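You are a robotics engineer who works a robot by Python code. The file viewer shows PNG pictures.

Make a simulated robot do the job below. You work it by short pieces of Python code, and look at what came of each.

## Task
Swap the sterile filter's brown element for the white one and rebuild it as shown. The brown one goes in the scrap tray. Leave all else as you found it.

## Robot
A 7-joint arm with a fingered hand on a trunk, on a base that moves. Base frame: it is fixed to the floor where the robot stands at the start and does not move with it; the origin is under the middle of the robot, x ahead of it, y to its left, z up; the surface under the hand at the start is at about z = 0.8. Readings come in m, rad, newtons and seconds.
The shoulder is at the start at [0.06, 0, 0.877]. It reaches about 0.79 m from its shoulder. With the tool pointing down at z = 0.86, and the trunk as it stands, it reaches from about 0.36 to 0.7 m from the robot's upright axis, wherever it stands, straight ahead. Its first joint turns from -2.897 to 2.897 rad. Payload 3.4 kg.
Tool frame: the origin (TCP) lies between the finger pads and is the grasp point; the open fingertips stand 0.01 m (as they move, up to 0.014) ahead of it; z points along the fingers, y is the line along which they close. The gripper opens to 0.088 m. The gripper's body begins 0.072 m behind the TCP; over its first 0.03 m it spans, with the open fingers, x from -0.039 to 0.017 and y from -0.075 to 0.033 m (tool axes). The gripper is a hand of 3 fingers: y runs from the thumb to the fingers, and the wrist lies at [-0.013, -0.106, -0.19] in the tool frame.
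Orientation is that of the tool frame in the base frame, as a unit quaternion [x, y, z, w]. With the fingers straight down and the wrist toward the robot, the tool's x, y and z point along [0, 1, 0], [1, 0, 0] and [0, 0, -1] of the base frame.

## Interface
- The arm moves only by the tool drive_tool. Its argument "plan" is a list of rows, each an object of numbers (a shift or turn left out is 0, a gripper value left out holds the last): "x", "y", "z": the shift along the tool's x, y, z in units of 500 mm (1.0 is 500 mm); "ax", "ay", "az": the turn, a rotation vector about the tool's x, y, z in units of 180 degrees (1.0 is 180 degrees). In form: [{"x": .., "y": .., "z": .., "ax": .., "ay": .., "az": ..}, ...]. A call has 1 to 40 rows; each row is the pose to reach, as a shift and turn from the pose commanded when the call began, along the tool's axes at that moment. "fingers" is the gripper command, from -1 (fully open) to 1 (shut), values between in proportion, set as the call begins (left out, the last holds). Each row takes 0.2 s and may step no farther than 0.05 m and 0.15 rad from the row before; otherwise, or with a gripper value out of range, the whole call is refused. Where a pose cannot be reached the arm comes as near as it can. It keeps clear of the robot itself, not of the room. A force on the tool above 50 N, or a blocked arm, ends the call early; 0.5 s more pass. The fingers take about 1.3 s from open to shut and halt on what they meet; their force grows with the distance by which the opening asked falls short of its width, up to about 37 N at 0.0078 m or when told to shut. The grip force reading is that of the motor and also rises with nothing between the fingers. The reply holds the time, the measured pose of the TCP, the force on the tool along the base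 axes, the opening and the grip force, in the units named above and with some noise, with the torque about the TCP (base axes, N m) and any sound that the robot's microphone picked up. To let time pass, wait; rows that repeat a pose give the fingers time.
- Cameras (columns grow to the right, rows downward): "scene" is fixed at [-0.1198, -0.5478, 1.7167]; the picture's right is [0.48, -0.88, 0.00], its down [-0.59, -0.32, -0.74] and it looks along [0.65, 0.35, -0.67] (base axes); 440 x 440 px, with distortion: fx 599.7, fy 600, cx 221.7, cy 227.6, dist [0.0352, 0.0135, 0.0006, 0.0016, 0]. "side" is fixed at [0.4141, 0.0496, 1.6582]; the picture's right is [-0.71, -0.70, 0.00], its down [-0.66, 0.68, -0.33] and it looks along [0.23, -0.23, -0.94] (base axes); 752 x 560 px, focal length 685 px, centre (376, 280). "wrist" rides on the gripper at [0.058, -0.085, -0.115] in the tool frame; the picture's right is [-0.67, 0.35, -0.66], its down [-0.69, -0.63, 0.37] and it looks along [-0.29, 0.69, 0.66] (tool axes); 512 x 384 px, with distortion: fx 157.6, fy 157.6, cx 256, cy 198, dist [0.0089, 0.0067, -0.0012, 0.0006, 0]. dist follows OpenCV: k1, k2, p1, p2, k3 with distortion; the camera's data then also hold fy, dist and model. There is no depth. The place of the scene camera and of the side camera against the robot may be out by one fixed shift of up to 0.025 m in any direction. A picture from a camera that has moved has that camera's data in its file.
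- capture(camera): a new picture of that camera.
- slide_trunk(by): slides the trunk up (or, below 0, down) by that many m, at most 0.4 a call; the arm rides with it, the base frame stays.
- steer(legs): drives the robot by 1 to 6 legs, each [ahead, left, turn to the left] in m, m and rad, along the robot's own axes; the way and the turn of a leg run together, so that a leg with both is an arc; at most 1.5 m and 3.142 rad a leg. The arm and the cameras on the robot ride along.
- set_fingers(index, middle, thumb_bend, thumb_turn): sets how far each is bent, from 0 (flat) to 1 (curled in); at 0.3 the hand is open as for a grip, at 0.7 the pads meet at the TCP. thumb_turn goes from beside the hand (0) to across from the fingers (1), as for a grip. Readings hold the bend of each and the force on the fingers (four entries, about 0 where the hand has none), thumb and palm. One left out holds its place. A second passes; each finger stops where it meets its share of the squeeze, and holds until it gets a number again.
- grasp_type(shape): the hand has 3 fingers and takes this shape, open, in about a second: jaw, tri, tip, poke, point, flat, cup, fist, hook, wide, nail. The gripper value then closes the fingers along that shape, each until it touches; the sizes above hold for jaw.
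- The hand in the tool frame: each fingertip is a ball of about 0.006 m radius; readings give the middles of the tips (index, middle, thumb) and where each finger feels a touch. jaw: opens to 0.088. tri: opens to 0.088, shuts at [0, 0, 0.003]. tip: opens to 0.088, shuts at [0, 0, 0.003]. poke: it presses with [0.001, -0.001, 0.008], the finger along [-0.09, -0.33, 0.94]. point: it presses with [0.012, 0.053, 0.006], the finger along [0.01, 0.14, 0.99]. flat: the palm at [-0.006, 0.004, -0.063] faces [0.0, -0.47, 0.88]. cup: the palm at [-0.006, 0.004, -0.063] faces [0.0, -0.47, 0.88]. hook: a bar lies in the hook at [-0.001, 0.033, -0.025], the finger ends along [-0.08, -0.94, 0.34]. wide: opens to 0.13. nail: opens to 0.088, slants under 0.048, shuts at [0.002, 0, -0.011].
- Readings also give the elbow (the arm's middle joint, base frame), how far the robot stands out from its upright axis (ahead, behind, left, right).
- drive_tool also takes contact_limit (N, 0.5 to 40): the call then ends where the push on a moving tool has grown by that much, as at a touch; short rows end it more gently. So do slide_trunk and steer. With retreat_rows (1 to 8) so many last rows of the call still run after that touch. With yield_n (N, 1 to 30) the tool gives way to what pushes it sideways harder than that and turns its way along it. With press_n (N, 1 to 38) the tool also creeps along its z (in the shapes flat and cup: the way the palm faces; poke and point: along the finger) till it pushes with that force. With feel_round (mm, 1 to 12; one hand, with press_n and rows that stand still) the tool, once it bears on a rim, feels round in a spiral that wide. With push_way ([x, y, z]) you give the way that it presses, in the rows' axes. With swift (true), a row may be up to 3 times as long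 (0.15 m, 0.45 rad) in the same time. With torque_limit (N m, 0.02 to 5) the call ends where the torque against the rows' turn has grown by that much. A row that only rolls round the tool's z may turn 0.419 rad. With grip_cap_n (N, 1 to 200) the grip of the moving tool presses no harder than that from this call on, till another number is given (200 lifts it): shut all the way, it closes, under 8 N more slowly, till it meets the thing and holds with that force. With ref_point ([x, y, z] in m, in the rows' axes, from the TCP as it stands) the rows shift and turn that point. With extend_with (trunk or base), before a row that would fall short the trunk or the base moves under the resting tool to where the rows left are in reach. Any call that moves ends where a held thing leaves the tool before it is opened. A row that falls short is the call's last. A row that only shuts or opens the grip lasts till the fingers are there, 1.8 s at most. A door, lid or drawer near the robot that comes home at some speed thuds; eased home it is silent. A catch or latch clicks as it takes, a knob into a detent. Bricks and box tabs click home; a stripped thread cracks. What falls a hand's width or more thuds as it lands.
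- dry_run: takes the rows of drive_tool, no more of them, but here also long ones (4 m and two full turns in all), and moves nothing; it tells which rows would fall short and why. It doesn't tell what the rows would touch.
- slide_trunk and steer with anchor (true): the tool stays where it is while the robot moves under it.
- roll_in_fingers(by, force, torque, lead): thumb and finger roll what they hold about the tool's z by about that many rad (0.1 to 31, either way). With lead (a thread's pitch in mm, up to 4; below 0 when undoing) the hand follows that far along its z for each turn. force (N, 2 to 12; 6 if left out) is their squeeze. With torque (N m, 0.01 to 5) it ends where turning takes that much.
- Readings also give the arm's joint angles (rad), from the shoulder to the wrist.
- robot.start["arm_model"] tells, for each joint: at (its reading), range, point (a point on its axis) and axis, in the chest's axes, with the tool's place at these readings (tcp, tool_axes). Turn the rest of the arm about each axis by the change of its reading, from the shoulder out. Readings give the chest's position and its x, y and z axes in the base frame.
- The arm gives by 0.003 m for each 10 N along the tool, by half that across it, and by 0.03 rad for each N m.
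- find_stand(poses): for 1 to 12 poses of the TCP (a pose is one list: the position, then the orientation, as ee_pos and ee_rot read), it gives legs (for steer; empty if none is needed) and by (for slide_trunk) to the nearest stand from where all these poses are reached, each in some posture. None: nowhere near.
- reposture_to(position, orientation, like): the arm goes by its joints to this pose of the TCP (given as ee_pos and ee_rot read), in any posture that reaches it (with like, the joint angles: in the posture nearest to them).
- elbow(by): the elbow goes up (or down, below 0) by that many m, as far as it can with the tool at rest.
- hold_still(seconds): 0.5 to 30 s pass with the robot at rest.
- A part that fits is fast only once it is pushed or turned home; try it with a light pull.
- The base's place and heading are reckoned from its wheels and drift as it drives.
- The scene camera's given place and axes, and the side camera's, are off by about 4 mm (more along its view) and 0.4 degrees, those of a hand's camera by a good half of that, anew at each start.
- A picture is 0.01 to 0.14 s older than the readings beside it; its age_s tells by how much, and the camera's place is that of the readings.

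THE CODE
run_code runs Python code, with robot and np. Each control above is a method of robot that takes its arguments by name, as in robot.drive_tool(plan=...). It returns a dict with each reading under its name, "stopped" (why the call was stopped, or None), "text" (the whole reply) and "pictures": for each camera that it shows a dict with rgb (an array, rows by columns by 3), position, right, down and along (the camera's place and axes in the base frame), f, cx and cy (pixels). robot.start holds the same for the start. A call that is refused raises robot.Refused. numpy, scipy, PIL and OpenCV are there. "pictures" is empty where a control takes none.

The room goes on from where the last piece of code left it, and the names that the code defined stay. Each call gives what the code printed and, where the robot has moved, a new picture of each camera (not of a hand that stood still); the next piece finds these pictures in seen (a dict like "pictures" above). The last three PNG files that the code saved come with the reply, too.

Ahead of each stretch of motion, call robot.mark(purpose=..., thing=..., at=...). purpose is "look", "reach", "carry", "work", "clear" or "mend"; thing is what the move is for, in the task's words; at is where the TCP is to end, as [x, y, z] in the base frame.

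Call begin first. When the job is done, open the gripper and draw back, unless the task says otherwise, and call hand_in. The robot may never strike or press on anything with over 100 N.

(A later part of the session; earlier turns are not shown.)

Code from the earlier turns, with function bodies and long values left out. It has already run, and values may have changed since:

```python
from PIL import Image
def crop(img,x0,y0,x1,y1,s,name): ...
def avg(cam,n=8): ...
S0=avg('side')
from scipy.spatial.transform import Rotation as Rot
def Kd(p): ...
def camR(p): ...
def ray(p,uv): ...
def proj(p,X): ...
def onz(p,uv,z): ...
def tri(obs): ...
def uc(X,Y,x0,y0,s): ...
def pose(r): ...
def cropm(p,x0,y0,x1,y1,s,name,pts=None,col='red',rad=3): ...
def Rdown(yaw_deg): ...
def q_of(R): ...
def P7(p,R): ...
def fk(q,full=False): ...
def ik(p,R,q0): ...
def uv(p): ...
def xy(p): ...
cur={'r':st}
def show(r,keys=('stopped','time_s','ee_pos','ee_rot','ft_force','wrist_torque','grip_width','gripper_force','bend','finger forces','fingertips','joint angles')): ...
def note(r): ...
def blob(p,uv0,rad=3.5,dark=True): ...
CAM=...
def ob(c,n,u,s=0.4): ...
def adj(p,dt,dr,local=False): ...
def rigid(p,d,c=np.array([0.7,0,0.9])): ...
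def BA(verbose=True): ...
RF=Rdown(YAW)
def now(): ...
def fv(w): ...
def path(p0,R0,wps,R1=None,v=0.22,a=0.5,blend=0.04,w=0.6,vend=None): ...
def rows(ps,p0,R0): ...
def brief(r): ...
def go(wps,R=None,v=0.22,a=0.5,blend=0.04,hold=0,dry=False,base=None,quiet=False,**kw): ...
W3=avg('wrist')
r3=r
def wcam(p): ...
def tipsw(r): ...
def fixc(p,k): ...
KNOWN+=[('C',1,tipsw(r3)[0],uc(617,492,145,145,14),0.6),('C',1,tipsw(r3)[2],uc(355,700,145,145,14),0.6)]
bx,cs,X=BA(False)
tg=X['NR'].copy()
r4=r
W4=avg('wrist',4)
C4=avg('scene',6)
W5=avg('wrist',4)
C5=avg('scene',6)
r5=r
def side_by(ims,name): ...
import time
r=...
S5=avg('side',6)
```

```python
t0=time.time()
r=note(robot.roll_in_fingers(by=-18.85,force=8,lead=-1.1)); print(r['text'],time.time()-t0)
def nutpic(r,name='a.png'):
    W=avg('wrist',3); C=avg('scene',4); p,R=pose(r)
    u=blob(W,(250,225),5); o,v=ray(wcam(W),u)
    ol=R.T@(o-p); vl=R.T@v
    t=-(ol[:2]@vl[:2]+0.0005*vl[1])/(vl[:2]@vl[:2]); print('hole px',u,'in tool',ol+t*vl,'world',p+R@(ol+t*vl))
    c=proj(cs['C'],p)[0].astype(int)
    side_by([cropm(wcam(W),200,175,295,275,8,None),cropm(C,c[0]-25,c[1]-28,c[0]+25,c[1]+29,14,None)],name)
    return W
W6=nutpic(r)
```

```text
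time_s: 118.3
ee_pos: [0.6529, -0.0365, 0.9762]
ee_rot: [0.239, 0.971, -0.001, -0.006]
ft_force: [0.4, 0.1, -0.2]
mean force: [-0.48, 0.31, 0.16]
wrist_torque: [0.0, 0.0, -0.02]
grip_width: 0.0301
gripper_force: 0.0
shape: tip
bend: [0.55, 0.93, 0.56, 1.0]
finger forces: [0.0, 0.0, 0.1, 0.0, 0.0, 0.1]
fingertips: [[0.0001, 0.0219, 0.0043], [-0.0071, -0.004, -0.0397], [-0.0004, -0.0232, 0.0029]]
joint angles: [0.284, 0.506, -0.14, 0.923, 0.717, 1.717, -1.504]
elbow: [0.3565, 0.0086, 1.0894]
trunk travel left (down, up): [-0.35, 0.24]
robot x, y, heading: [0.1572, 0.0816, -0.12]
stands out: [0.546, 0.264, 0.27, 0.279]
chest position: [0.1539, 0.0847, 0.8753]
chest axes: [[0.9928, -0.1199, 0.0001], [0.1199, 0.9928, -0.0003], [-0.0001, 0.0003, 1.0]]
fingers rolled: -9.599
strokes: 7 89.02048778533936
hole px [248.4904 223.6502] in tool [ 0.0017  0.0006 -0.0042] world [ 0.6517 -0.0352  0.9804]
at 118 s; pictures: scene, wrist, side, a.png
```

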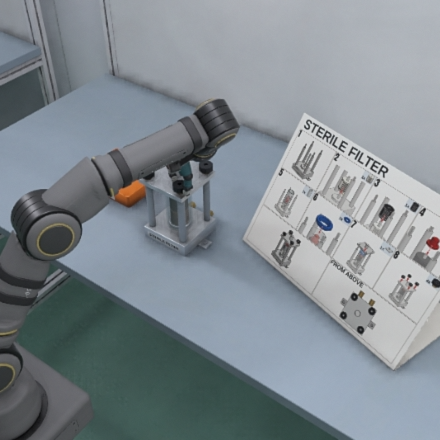

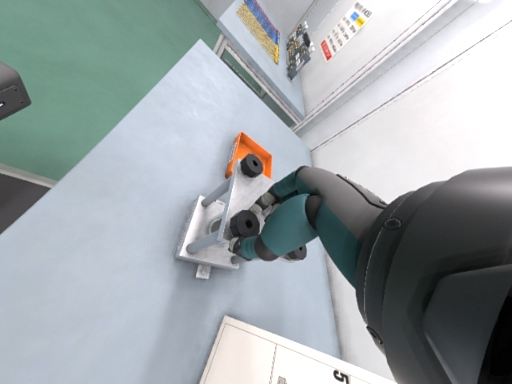

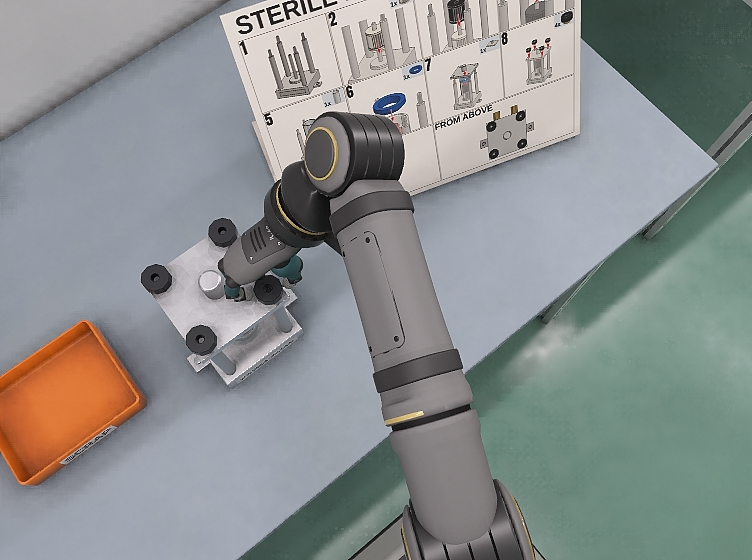

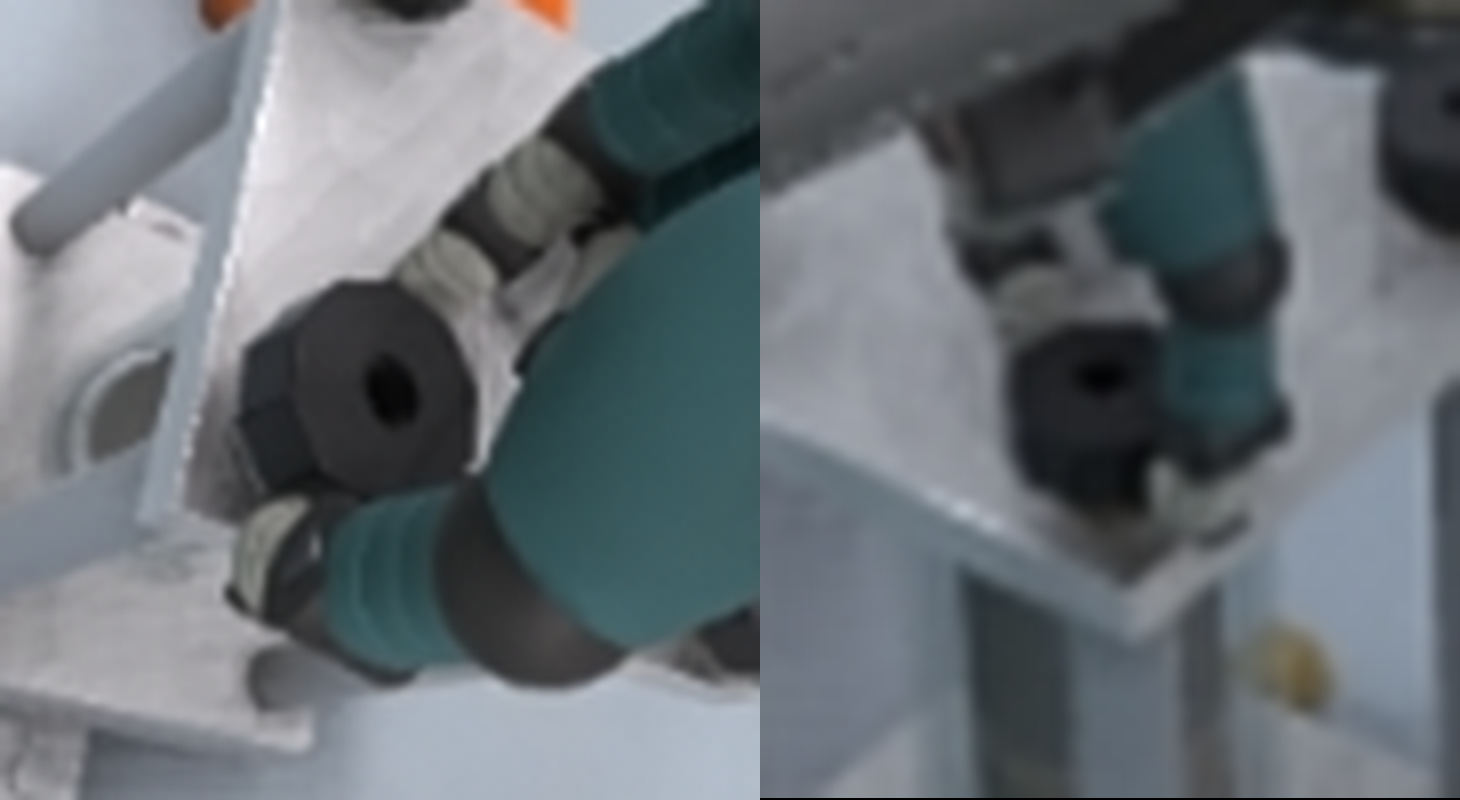

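```python
import re,ast
rng=np.random.default_rng(0)
def cmdpose(n=10,span=0.06,verbose=False):
    p,R=now(); ft=np.array(cur['r']['fingertips']); A=[];B=[]
    for i in range(n):
        d=rng.uniform(-span,span,3); d[2]=-abs(d[2])*0.5
        if i%2: d[:2]=-dl[:2]+rng.uniform(-0.002,0.002,2)
        dl=d
        t=robot.dry_run(plan=[dict(x=d[0]/0.5,y=d[1]/0.5,z=d[2]/0.5)])['text']
        if verbose and i==0: print(t)
        m=re.search(r'base frame\): (\[\[.*\]\])',t)
        if 'every row is in reach' not in t or not m: continue
        A+=list(ft+d); B+=ast.literal_eval(m.group(1))
    A=np.array(A);B=np.array(B); Rr,_=Rot.align_vectors(B-B.mean(0),A-A.mean(0)); Rm=Rr.as_matrix(); pc=B.mean(0)-Rm@A.mean(0)
    if verbose: print('rms',np.std(B-A@Rm.T-pc),len(A))
    return pc,Rm
t0=time.time()
for i in range(2):
    pc,Rc=cmdpose(verbose=True); print(pc,Rot.from_matrix(Rc@now()[1].T).as_rotvec(),now()[0],time.time()-t0)
def yawof(R): return np.degrees(np.arctan2(R[1,1],R[0,1]))
print(yawof(Rc),Rc[:,2])
```

```text
every row is in reach
fingertips at the last pose, as now bent (base frame): [[0.637, -0.033, 1.001], [0.632, -0.058, 1.045], [0.616, -0.073, 1.002]]
rms 0.00040615203826143917 24
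[ 0.6539 -0.0349  0.9774] [ 0.0001 -0.001  -0.0025] [ 0.6529 -0.0365  0.9762] 1.9900193214416504
every row is in reach
fingertips at the last pose, as now bent (base frame): [[0.646, -0.031, 0.979], [0.642, -0.056, 1.023], [0.626, -0.071, 0.98]]
rms 0.0003785956264964761 27
[ 0.654  -0.035   0.9773] [-0.0043 -0.0044 -0.0014] [ 0.6529 -0.0365  0.9762] 3.9287919998168945
62.26592166496606 [-0.0078 -0.0034 -1.    ]
at 118 s; pictures: scene, wrist, side
```

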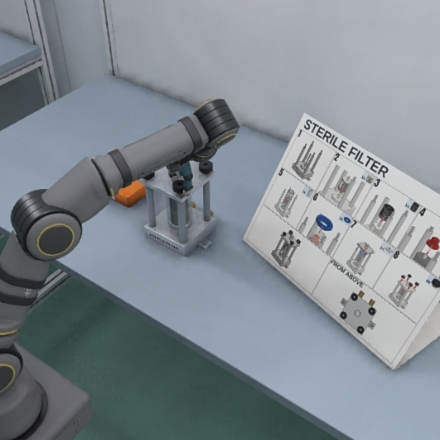

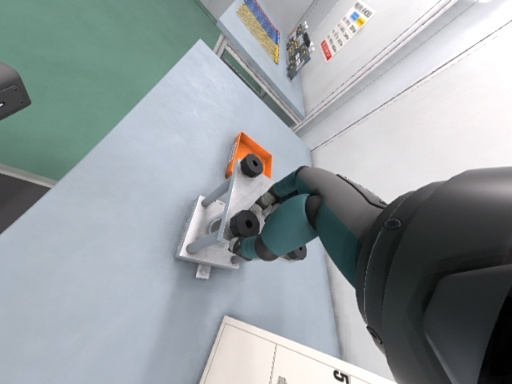

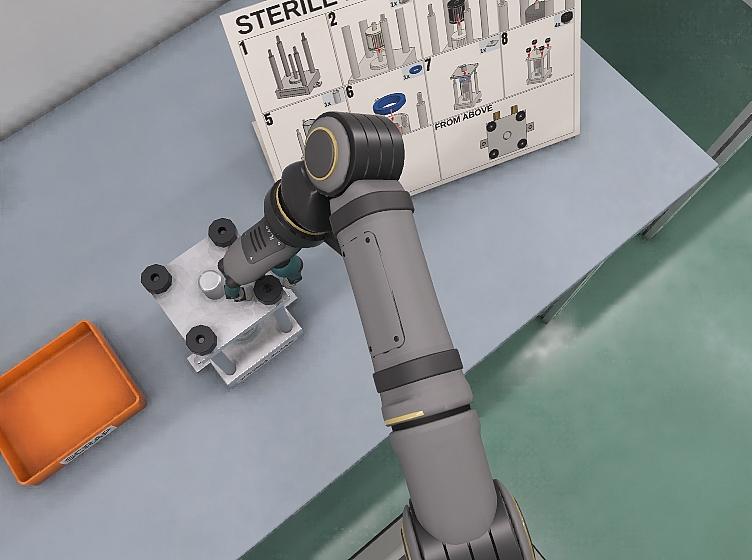

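```python
print(robot.dry_run(plan=[dict(x=2.0)])['text']); print(now()[0]+now()[1]@(np.array([1.0,0,0])+cur['r']['fingertips'][0]))
def spin(c,y0,y1,z0,z1,step=0.25,pstart=None):
    a=np.radians(abs(y1-y0)); n=int(np.ceil(a/step/0.8)); n=max(n,2); fr=0.2; vm=1/(1-fr); out=[]
    for k in range(1,n+1):
        t=k/n; f=vm*t*t/(2*fr) if t<fr else (1-vm*(1-t)**2/(2*fr) if t>1-fr else vm*(t-fr/2))
        out.append((np.array([c[0],c[1],z0+(z1-z0)*f]),Rdown(y0+(y1-y0)*f)))
    return out
def ikw(p,R,q0=None,r=None):
    r=r or cur['r']; Cc=np.array(r['chest position']); Ca=np.array(r['chest axes']).T
    return ik(Ca.T@(np.array(p)-Cc),Ca.T@R,np.array(r['joint angles']) if q0 is None else q0)
for k in ('NR','NL','FL','FR'):
    print(k)
    for yw in (-100,-80,-60,-40,-7,20,40,60):
        q,e,er=ikw([X[k][0],X[k][1],0.985],Rdown(yw),np.array(r3['joint angles'])); print('  ',yw,q.round(2),round(e,4))
pc,Rc=cmdpose(16,0.08)
print(robot.dry_run(plan=rows(spin([0.653,-0.0347],62,-80,0.9773,0.9773,0.35),pc,Rc))['text'])
```

```text
would fall short: row 1 (row 1: joint 3 at its end (1 is at the shoulder); short by 0.714 m and 0.0 rad; no clear posture reaches the last pose from here; it does with the base -0.212 m ahead and -0.212 to the left and the trunk moved by 0.15; with extend_with the robot looks for a place from which the rows are in reach)
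fingertips at the last pose, as now bent (base frame): [[-0.222, 0.448, 0.984], [-0.227, 0.422, 1.028], [-0.243, 0.408, 0.985]]
[-0.2228  0.4471  0.983 ]
NR
   -100 [-0.54  0.51 -0.73  0.99 -0.31  1.7   1.46] 0.0
   -80 [-0.48  0.29 -0.5   1.24 -0.48  1.46  1.29] 0.0
   -60 [-0.32  0.13 -0.3   1.41 -0.5   1.24  1.03] 0.0
   -40 [-0.19  0.03 -0.22  1.52 -0.36  1.05  0.64] 0.0
   -7 [-0.07  0.02 -0.28  1.53  0.16  0.96 -0.25] 0.0
   20 [ 0.08  0.14 -0.26  1.4   0.53  1.18 -0.9 ] 0.0
   40 [ 0.24  0.28 -0.16  1.21  0.65  1.42 -1.23] 0.0
   60 [ 0.37  0.46  0.    0.95  0.65  1.67 -1.45] 0.0
NL
   -100 [-0.65  0.61 -0.73  0.85 -0.26  1.85  1.56] 0.0
   -80 [-0.66  0.37 -0.52  1.14 -0.46  1.59  1.42] 0.0
   -60 [-0.5   0.18 -0.27  1.35 -0.55  1.37  1.21] 0.0
   -40 [-0.34  0.06 -0.14  1.49 -0.47  1.15  0.87] 0.0
   -7 [-0.19 -0.01 -0.15  1.56 -0.03  0.94  0.05] 0.0
   20 [-0.1   0.07 -0.2   1.48  0.4   1.06 -0.67] 0.0
   40 [ 0.03  0.19 -0.15  1.34  0.58  1.28 -1.06] 0.0
   60 [ 0.17  0.34 -0.02  1.12  0.64  1.52 -1.34] 0.0
FL
   -100 [-0.33  0.94 -0.53  0.24 -0.25  1.95  1.52] 0.0222
   -80 [-0.33  0.92 -0.58  0.24 -0.17  1.83  1.22] 0.0055
   -60 [-0.48  0.64 -0.59  0.75 -0.19  1.46  0.97] 0.0
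   -40 [-0.45  0.46 -0.47  1.   -0.19  1.2   0.68] 0.0
   -7 [-0.21  0.36 -0.25  1.12  0.1   1.03 -0.02] 0.0
   20 [ 0.02  0.44 -0.09  0.98  0.4   1.17 -0.62] 0.0
   40 [ 0.14  0.62  0.03  0.71  0.5   1.42 -0.92] 0.0
   60 [ 0.18  0.9   0.15  0.24  0.5   1.72 -1.11] 0.0072
FR
   -100 [-0.18  0.93 -0.56  0.24 -0.21  1.89  1.38] 0.0157
   -80 [-0.2   0.88 -0.62  0.32 -0.11  1.73  1.09] 0.0001
   -60 [-0.34  0.57 -0.59  0.86 -0.16  1.33  0.83] 0.0
   -40 [-0.27  0.43 -0.47  1.05 -0.1   1.13  0.49] 0.0
   -7 [-0.01  0.38 -0.25  1.08  0.24  1.06 -0.25] 0.0
   20 [ 0.22  0.52 -0.08  0.86  0.48  1.28 -0.77] 0.0
   40 [ 0.31  0.85  0.06  0.32  0.52  1.63 -0.97] 0.0002
   60 [ 0.35  0.92  0.19  0.24  0.51  1.76 -1.24] 0.0157
every row is in reach
fingertips at the last pose, as now bent (base frame): [[0.657, -0.057, 0.973], [0.646, -0.033, 1.017], [0.649, -0.012, 0.974]]
at 118 s; pictures: scene, wrist, side
```

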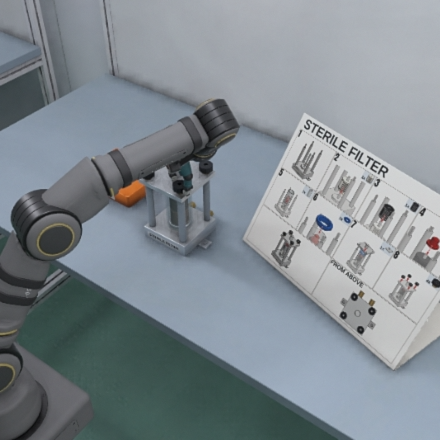

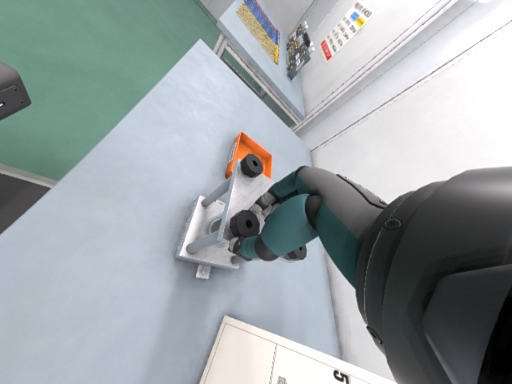

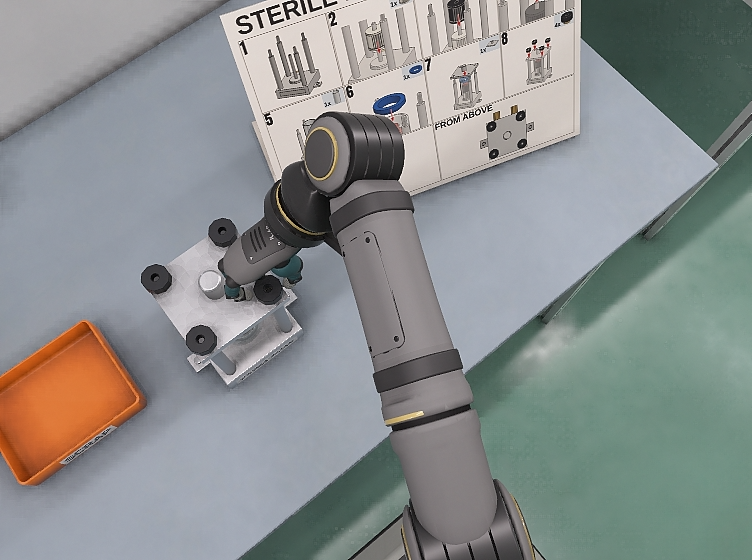

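```python
def cmdpose(verbose=False):
    ft=np.array(cur['r']['fingertips']); A=[];B=[]
    for d in ([.25,0,0],[-.25,0,0],[0,.25,0],[0,-.25,0],[0,0,.2],[0,0,-.2],[0,0,0],[0,0,0],[0,0,0],[0,0,0]):
        d=np.array(d)+rng.uniform(-0.003,0.003,3)
        t=robot.dry_run(plan=[dict(x=d[0]/0.5,y=d[1]/0.5,z=d[2]/0.5)])['text']
        m=re.search(r'base frame\): (\[\[.*\]\])',t)
        A+=list(ft+d); B+=ast.literal_eval(m.group(1))
    A=np.array(A);B=np.array(B); Rr,_=Rot.align_vectors(B-B.mean(0),A-A.mean(0)); Rm=Rr.as_matrix(); pc=B.mean(0)-Rm@A.mean(0)
    if verbose: print('cmd',pc,'yaw',yawof(Rm),'z',Rm[:,2],'rms',np.std(B-A@Rm.T-pc))
    cur['cmd']=(pc,Rm); return pc,Rm
def run(ps,quiet=False,**kw):
    p0,R0=cur['cmd']; r=note(robot.drive_tool(plan=rows(ps,p0,R0),**kw))
    if r['stopped'] or any(k in kw for k in('press_n','yield_n')) or 'short' in r['text']: cmdpose()
    else: cur['cmd']=(np.array(ps[-1][0],float),ps[-1][1])
    if not quiet: brief(r)
    return r
def go(wps,R=None,v=0.22,a=0.5,blend=0.04,hold=0,pre=0,dry=False,**kw):
    p0,R0=cur['cmd']
    ps=[(p0,R0)]*pre+path(p0,R0,wps,RF if R is None else R,v=v,a=a,blend=blend); ps+=[ps[-1]]*hold
    if dry: r=robot.dry_run(plan=rows(ps,p0,R0)); print(len(ps),r['text']); return r
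    return run(ps,**kw)
def one(r,tag=''):
    p,R=pose(r); print(tag,'t',r['time_s'],'p',p,'yaw %.1f'%yawof(R),'F',r.get('mean force',r['ft_force']),'Tz',r['wrist_torque'][2],'w',r['grip_width'],'ff',r['finger forces'],'touch',r.get('touch'),r['stopped'] or '',r.get('sound',''))
t0=time.time(); cmdpose(True); print(time.time()-t0)
c=np.array([0.6530,-0.0347]); z=0.9773
def windback(c,ya,z,w=0.040):
    y=yawof(cur['cmd'][1]); z0=cur['cmd'][0][2]
    return run([(np.array([c[0],c[1],z0]),Rdown(y))]+spin(c,y,ya,z0,z,0.33),quiet=True,fingers=fv(w))
r=windback(c,-80,z); one(r,'back'); print(r.keys())
PITCH=0.0013
def stroke(c,yb,z1,cap=9,step=0.26,hold=2,**kw):
    p,R=cur['cmd']; ps=[(p,R)]+spin(c,yawof(R),yb,p[2],z1,step); ps+=[ps[-1]]*hold
    return run(ps,quiet=True,fingers=1,grip_cap_n=cap,**kw)
Wa=nutpic(r,'a.png')
z+=PITCH*135/360
r=stroke(c,55,z+0.0015); one(r,'turn')
Wb=nutpic(r,'b.png')
```

```text
cmd [ 0.6537 -0.0348  0.9774] yaw 62.41317428147238 z [-0.012   0.0019 -0.9999] rms 0.00037155783962792226
3.230738401412964
back t 121.2 p [ 0.653  -0.0357  0.9771] yaw -80.0 F [-0.5, 0.2, 0.1] Tz 0.0 w 0.0374 ff [0.0, 0.0, 0.1, 0.1, 0.0, 0.0] touch None  
dict_keys(['stopped', 'text', 'time_s', 'ee_pos', 'ee_rot', 'ft_force', 'wrist_torque', 'grip_width', 'gripper_force', 'shape', 'bend', 'finger forces', 'fingertips', 'joint angles', 'elbow', "joints allow a turn about the tool's z of", 'trunk travel left (down, up)', 'robot x, y, heading', 'stands out', 'chest position', 'chest axes', 'pictures'])
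hole px [250.0378 224.6792] in tool [-0.0003 -0.0007 -0.0021] world [ 0.6526 -0.0351  0.9792]
turn t 125.2 p [ 0.6525 -0.0351  0.9782] yaw 55.3 F [-3.09, 1.15, -3.05] Tz -0.04 w 0.0227 ff [8.0, 0.0, 0.0, 0.0, 9.3, 0.0] touch [[0.0007, 0.0139, 0.0031], None, [-0.0004, -0.0148, 0.0024]]  
hole px [249.0388 224.6554] in tool [ 0.0016  0.0005 -0.002 ] world [ 0.6515 -0.0338  0.9801]
at 125 s; pictures: scene, wrist, side, a.png, b.png
```

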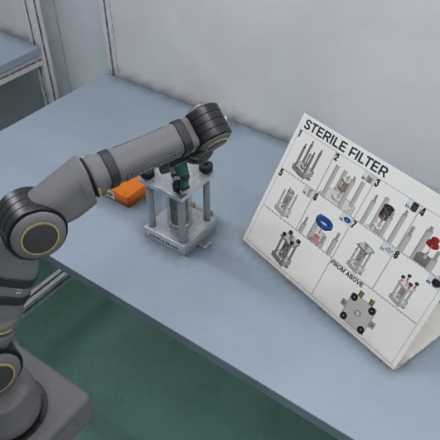

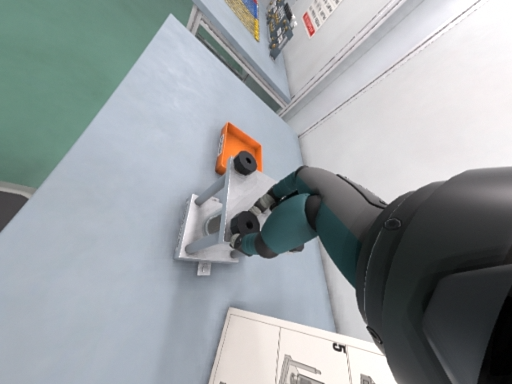

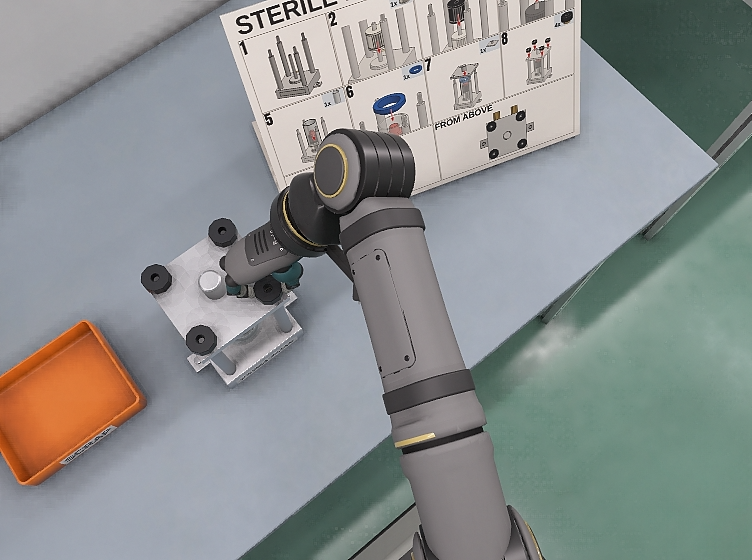

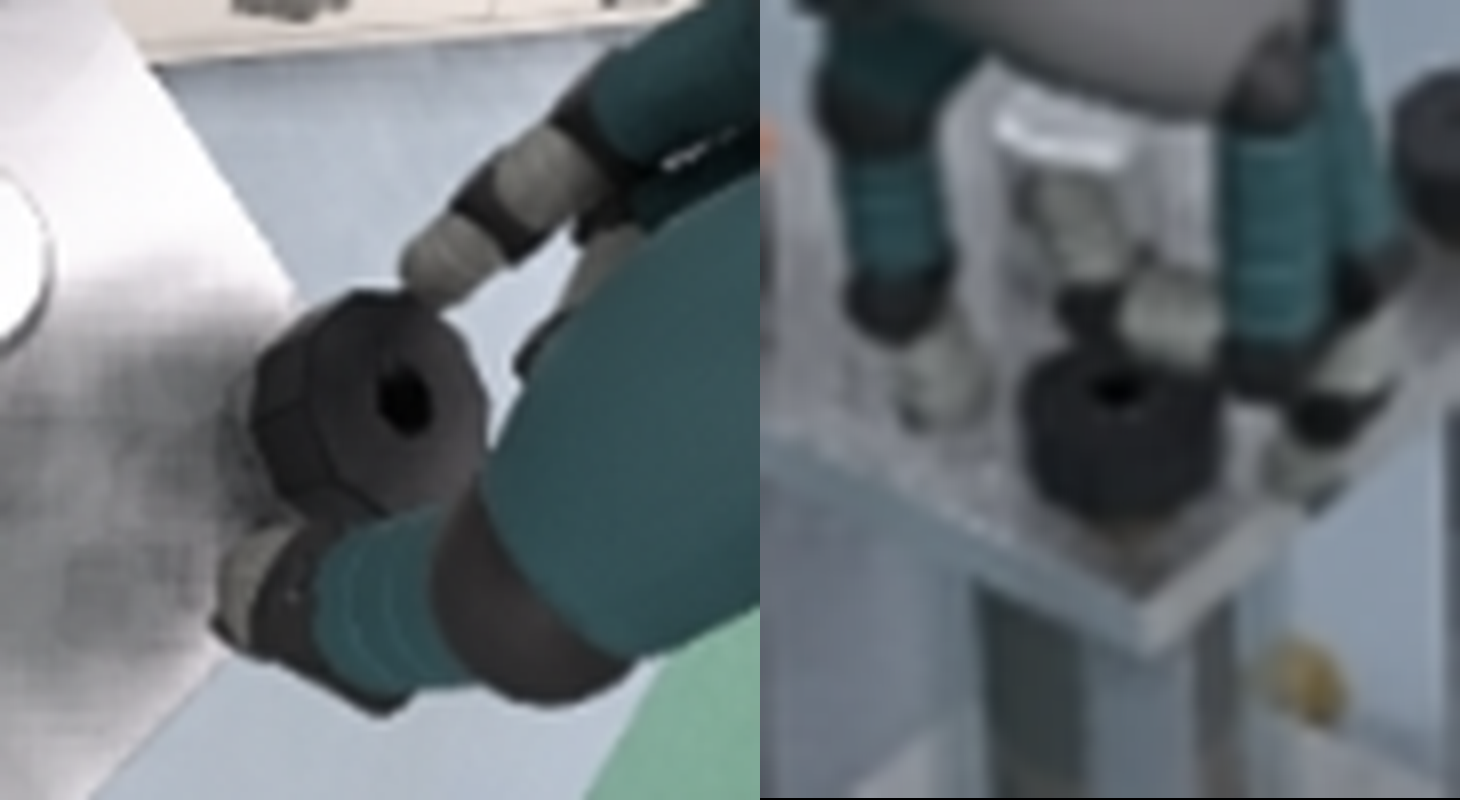

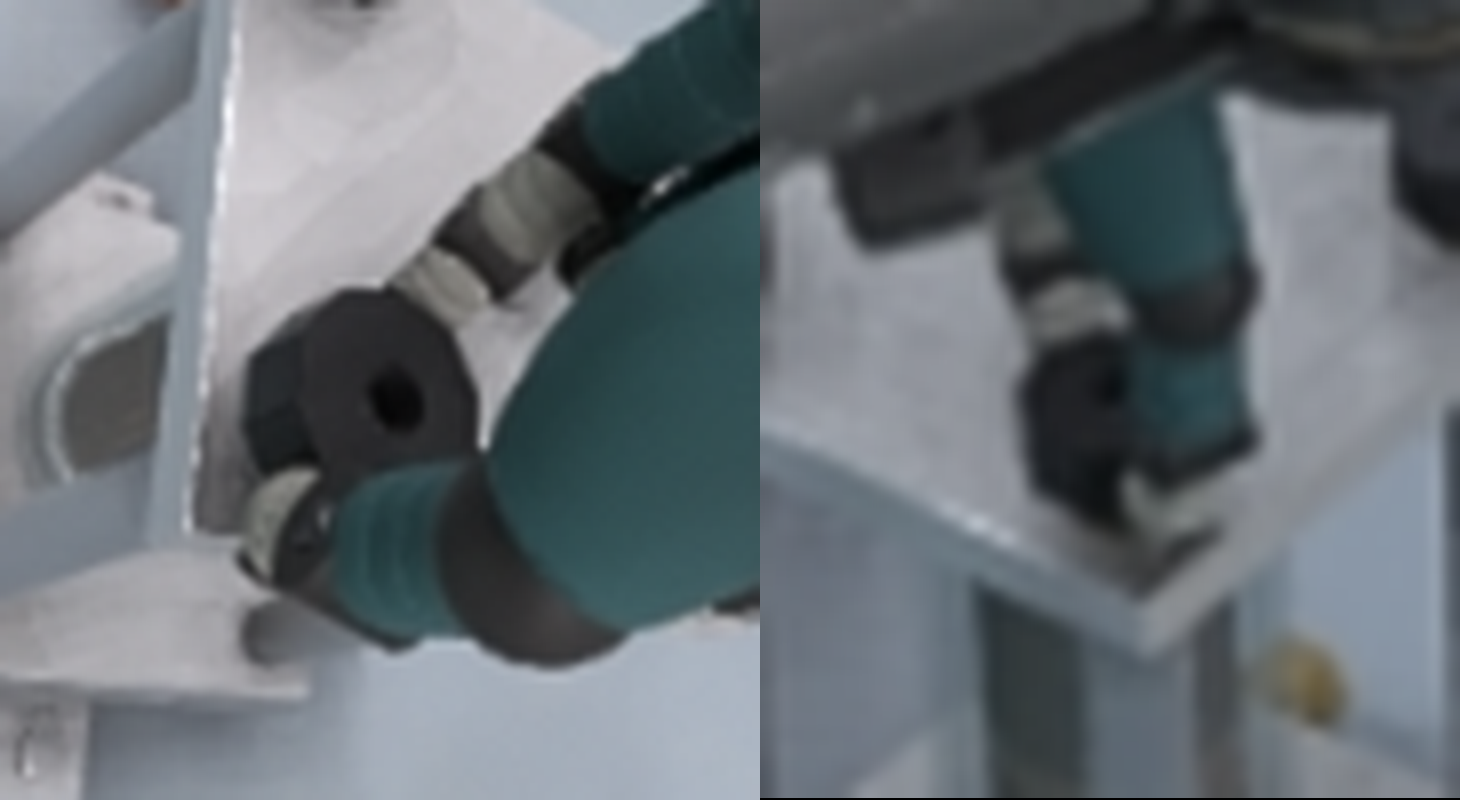

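```python
PITCH=0.0011
c=np.array([0.6522,-0.0345]); turns=(6.283+9.599)/6.283+135/360
def holez(r):
    W=r['pictures']['wrist']; p,R=pose(r); u=blob(W,(249.7,224.7),5); o,v=ray(wcam(W),u)
    ol=R.T@(o-p); vl=R.T@v; t=-(ol[:2]@vl[:2]+0.0005*vl[1])/(vl[:2]@vl[:2]); return p+R@(ol+t*vl)
for i in range(10):
    r=windback(c,-80,z)
    if r['stopped']: one(r,'back'); break
    h=holez(r)
    z+=PITCH*135/360; turns+=135/360
    r=stroke(c,55,z+0.0015); print('top',h,'turns %.2f'%turns); one(r,'turn')
    if r['stopped'] or r['mean force'][2]>-0.9 or np.linalg.norm(r['mean force'])>10: break
Wb=nutpic(r,'b.png')
```

```text
Traceback (most recent call last):
  File "code20", line 10, in <module>
    h=holez(r)
  File "code20", line 5, in holez
    W=r['pictures']['wrist']; p,R=pose(r); u=blob(W,(249.7,224.7),5); o,v=ray(wcam(W),u)
      ~~~~~~~~~~~~~^^^^^^^^^
KeyError: 'wrist'
at 129 s; pictures: scene, wrist, side
```

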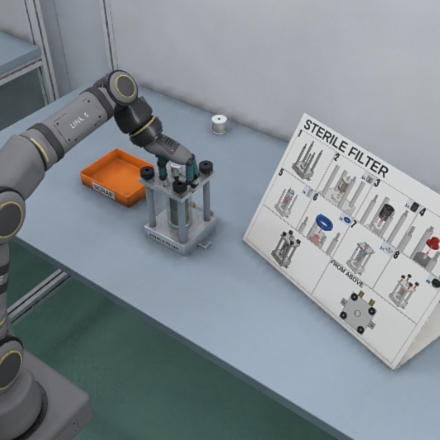

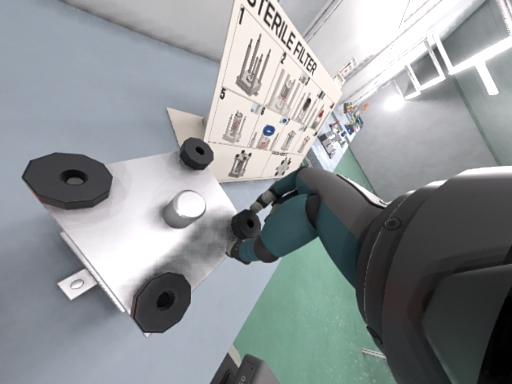

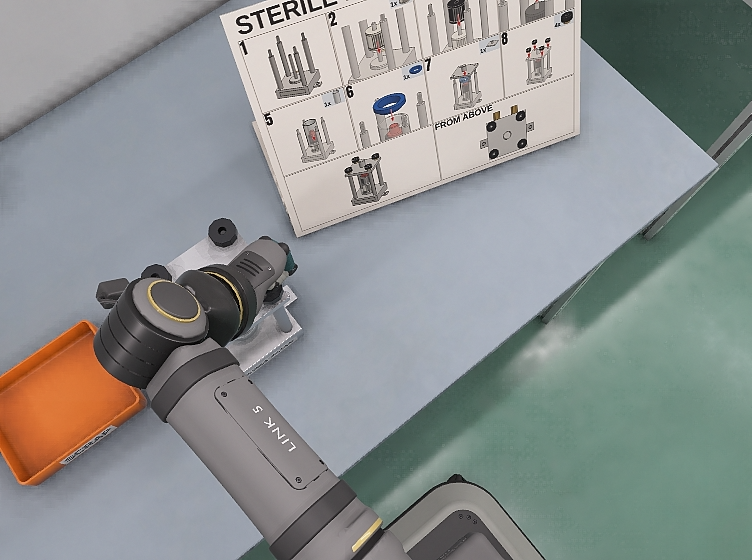

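```python
W7=avg('wrist'); r7=cur['r']
cropm(wcam(W7),10,125,290,345,5,'a.png',[X[k] for k in('NL','FL','FR','K','lidNL','shL')])
cropm(W7,195,0,340,190,7,'b.png')
```

```text
at 129 s; pictures: a.png, b.png
```

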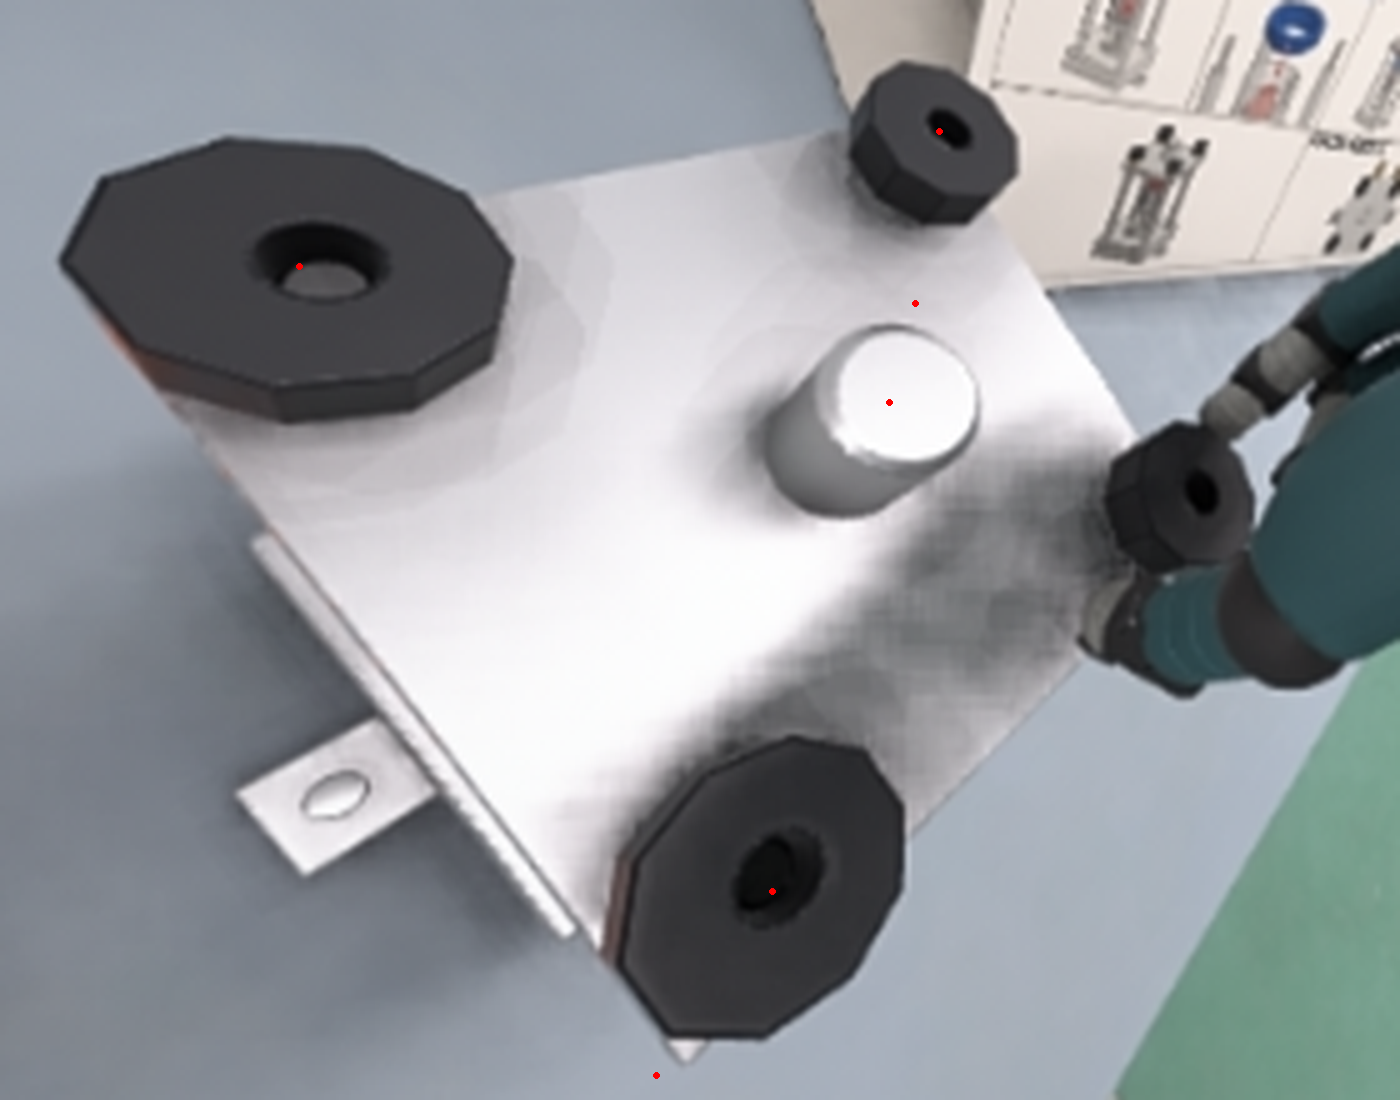

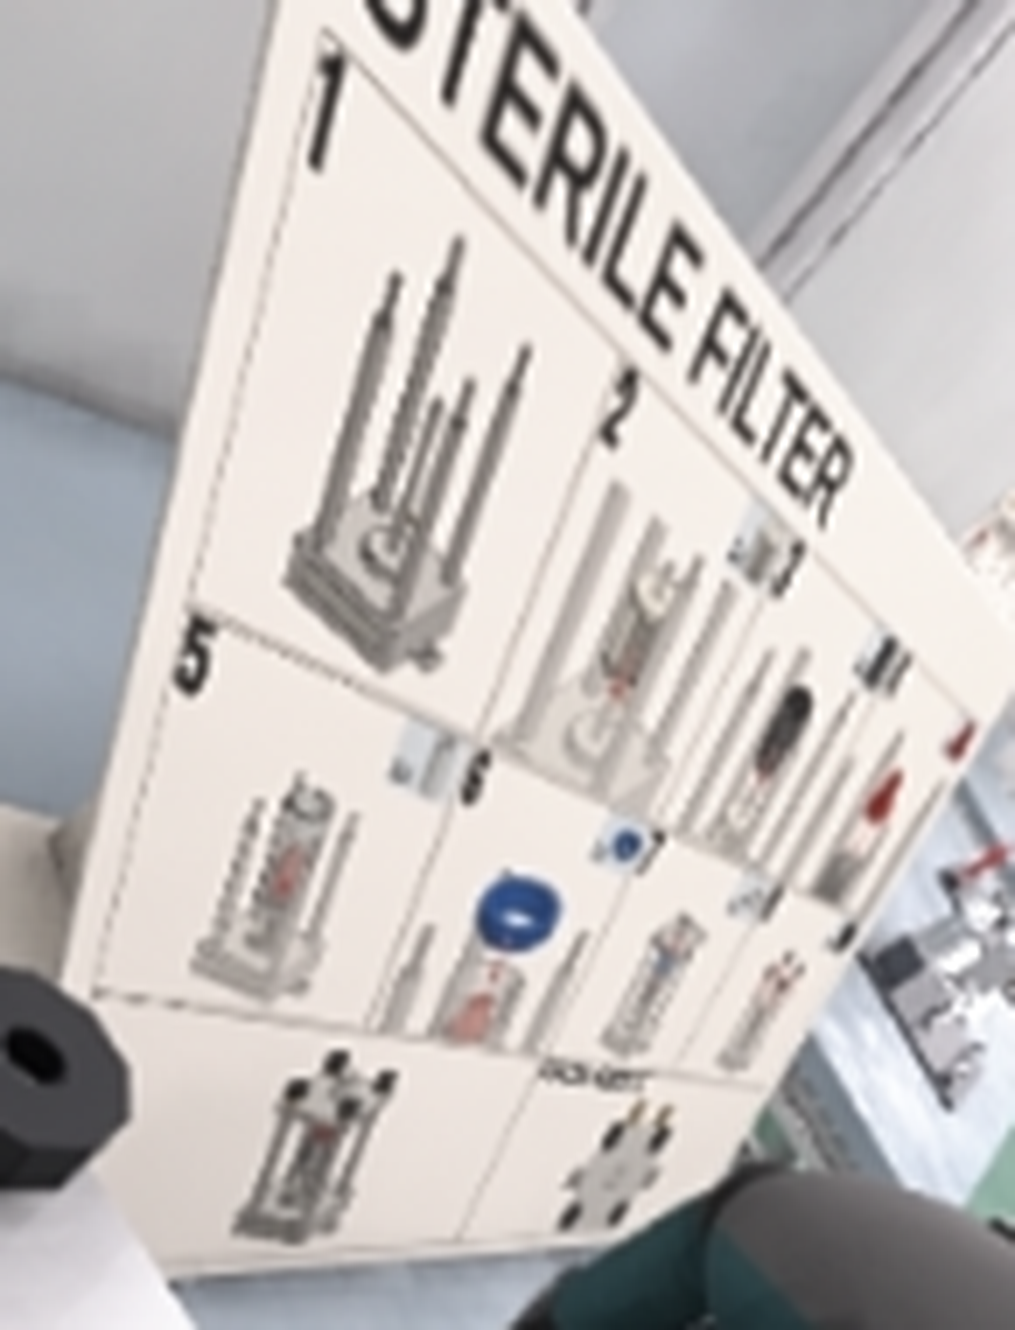

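```python
CAM['W7']=dict(p=W7,kind='wrist',stand=1); CAM['W5']=dict(p=W5,kind='wrist',stand=1)
for k,u in {'NL':(780,876),'FL':(319,261),'FR':(949,129),'K':(905,393)}.items(): ob('W7',k,uc(*u,10,125,5),0.4)
ob('W7','lidNL',uc(688,1066,10,125,5),1.0); ob('W7','bNL',uc(570,940,10,125,5),0.8)
ob('W5','NL',uc(532,348,160,100,6),0.3); ob('W5','bNL',uc(194,556,160,100,6),0.6); ob('W5','bNR',uc(128,949,160,100,6),0.6); ob('W5','lidNR',uc(398,857,160,100,6),0.6); ob('W5','tabR',uc(241,1046,160,100,6),0.6)
bx,cs,X=BA()
def holez(r):
    W=robot.capture(camera='wrist')['pictures']['wrist']; p,R=pose(r); u=blob(W,(249.7,224.7),5); o,v=ray(wcam(W),u)
    ol=R.T@(o-p); vl=R.T@v; t=-(ol[:2]@vl[:2]+0.0005*vl[1])/(vl[:2]@vl[:2]); return p+R@(ol+t*vl)
r=cur['r']
for i in range(10):
    if i: r=windback(c,-80,z)
    if r['stopped']: one(r,'back'); break
    h=holez(r)
    z+=PITCH*135/360; turns+=135/360
    r=stroke(c,55,z+0.0015); print('top',h,'turns %.2f'%turns); one(r,'turn')
    if r['stopped'] or r['mean force'][2]>-0.9 or np.linalg.norm(r['mean force'])>10: break
Wb=nutpic(r,'b.png')
```

```text
cost 34.76630426839877 n 226
common [ 0.005  -0.0019 -0.0169  0.0027] side [ 0.0027  0.0004  0.0005 -0.0002  0.0006 -0.0028] scene [-0.0002 -0.0016  0.0072  0.0001  0.0029  0.0008]
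wrist [ 0.0012  0.0019 -0.0022  0.0026 -0.0031  0.0001] +- [0.0007 0.0005 0.0009 0.0021 0.0022 0.0021] {0: array([-0.001 ,  0.0011,  0.0009,  0.005 ]), 1: array([0., 0., 0., 0.])}
FL [0.7444 0.0376 0.9776] +- [0.0007 0.0005 0.0008] uv [0.7343 0.128  0.9776] []
FR [ 0.7343 -0.0453  0.9774] +- [0.0006 0.0004 0.0008] uv [0.7344 0.0445 0.9774] []
K [0.6982 0.001  0.9843] +- [0.0005 0.0004 0.0008] uv [0.6929 0.0861 0.9843] [('W7', [-0.4, 0.6])]
NL [0.6616 0.0477 0.9776] +- [0.0004 0.0005 0.0008] uv [0.6509 0.128  0.9776] []
NR [ 0.6513 -0.0352  0.9779] +- [0.0004 0.0003 0.0008] uv [0.6507 0.0445 0.9779] []
bNL [0.6497 0.0621 0.8303] +- [0.0007 0.0007 0.0016] uv [0.6373 0.1408 0.8303] [('W7', [-0.2, 0.9])]
bNR [ 0.6369 -0.0475  0.8292] +- [0.0007 0.0005 0.0017] uv [0.638  0.0304 0.8292] [('W5', [-0.6, -0.2])]
lidNL [0.65   0.0629 0.9577] +- [0.0006 0.0006 0.001 ] uv [0.6375 0.1417 0.9577] [('W0', [0.6, -0.6]), ('S', [0.7, -0.6]), ('W7', [-0.6, -0.6])]
lidNR [ 0.6368 -0.0474  0.9582] +- [0.0009 0.0004 0.0015] uv [0.6378 0.0306 0.9582] []
shL [ 0.7371 -0.1316  0.8064] +- [0.0014 0.0009 0.0023] uv [ 0.7476 -0.0408  0.8064] []
shR [ 0.5697 -0.5137  0.8069] +- [0.0016 0.0025 0.0021] uv [ 0.628  -0.4404  0.8069] []
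shTL [ 0.8751 -0.1913  1.0647] +- [0.0016 0.0012 0.0013] uv [ 0.8919 -0.0833  1.0647] []
tabR [ 0.6767 -0.0744  0.806 ] +- [0.0015 0.0008 0.0026] uv [0.6807 0.0087 0.806 ] []
white [1.0869 0.1215 0.841 ] +- [0.0049 0.0019 0.003 ] uv [1.064 0.253 0.841] []
top [ 0.652  -0.0341  0.9825] turns 3.28
turn t 133.2 p [ 0.6526 -0.0363  0.9793] yaw 55.0 F [0.13, 0.21, 0.04] Tz 0.01 w 0.0248 ff [8.1, 0.1, 0.0, 0.1, 8.0, 0.0] touch [[-0.0017, 0.014, 0.0027], None, [0.0011, -0.0151, 0.0024]]  
hole px [249.6722 224.174 ] in tool [ 0.0011  0.0002 -0.0027] world [ 0.6518 -0.0355  0.9819]
at 133 s; pictures: scene, wrist, side, b.png
```

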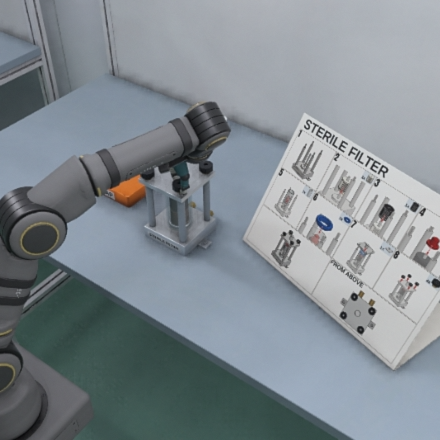

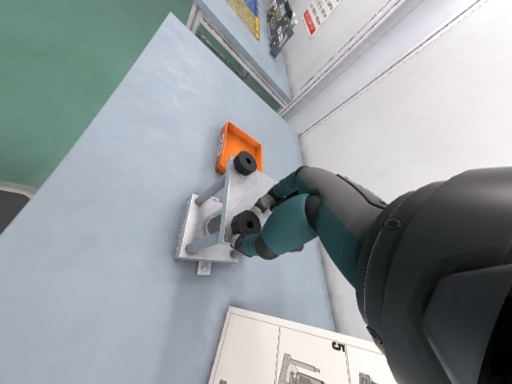

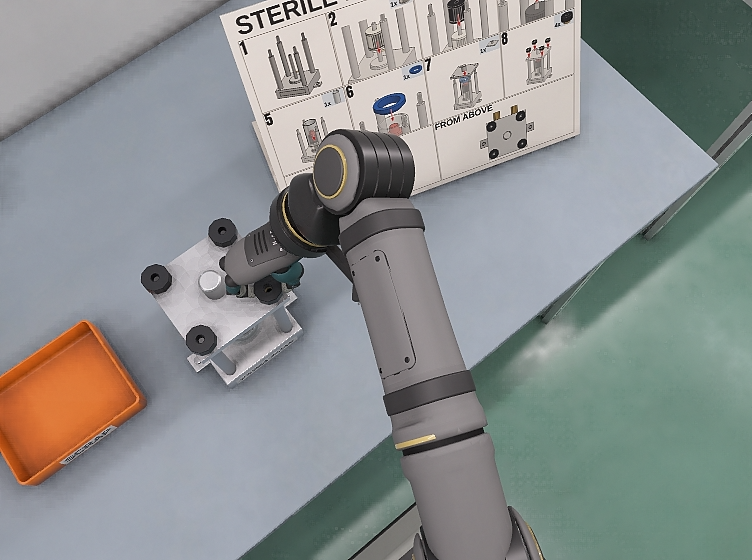

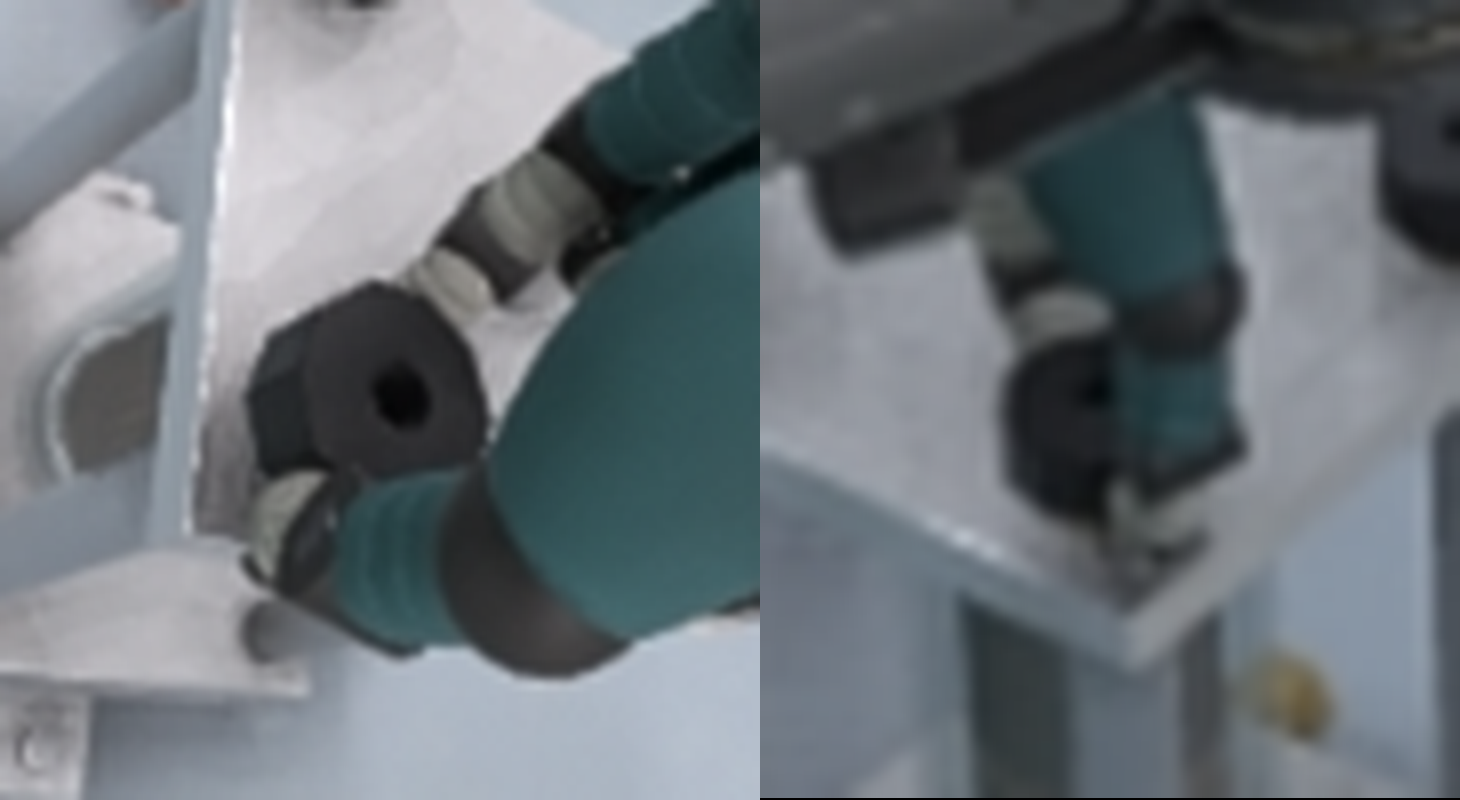

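```python
p,R=cur['cmd']
PARK={}
def xyz(u,v,z): return xy(np.array([u,v,z]))
PARK['NR']=xyz(0.585,0.20,0.0)
robot.mark(purpose='carry',thing='near right thumb nut',at=[float(PARK['NR'][0]),float(PARK['NR'][1]),0.823])
r=go([[c[0]-0.0004,c[1],p[2]+0.019]],R=R,v=0.05,contact_limit=5)
Wb=nutpic(r,'b.png')
```

```text
time_s: 134.5 | ee_pos: [0.6526, -0.0351, 0.9981] | ee_rot: [0.301, 0.954, -0.001, 0.003] | ft_force: [0.4, 0.2, -0.2] | wrist_torque: [0.0, 0.04, -0.02] | grip_width: 0.0248 | gripper_force: 9.2 | bend: [0.59, 1.0, 0.59, 1.0] | finger forces: [8.0, 0.0, 0.1, 0.0, 8.1, 0.1] | fingertips: [[0.0, 0.0191, 0.0032], [-0.0072, -0.0022, -0.0493], [0.0, -0.0197, 0.002]] | touch: [[-0.0017, 0.0139, 0.0029], -, [0.0009, -0.0147, 0.0024]] | joint angles: [0.283, 0.431, -0.14, 0.965, 0.703, 1.655, -1.395] | joints allow a turn about the tool's z of: [2.967, -0.349]
hole px [249.6868 224.0831] in tool [ 0.0005 -0.0001 -0.0026] world [ 0.6521 -0.0349  1.0007]
at 135 s; pictures: scene, wrist, side, b.png
```

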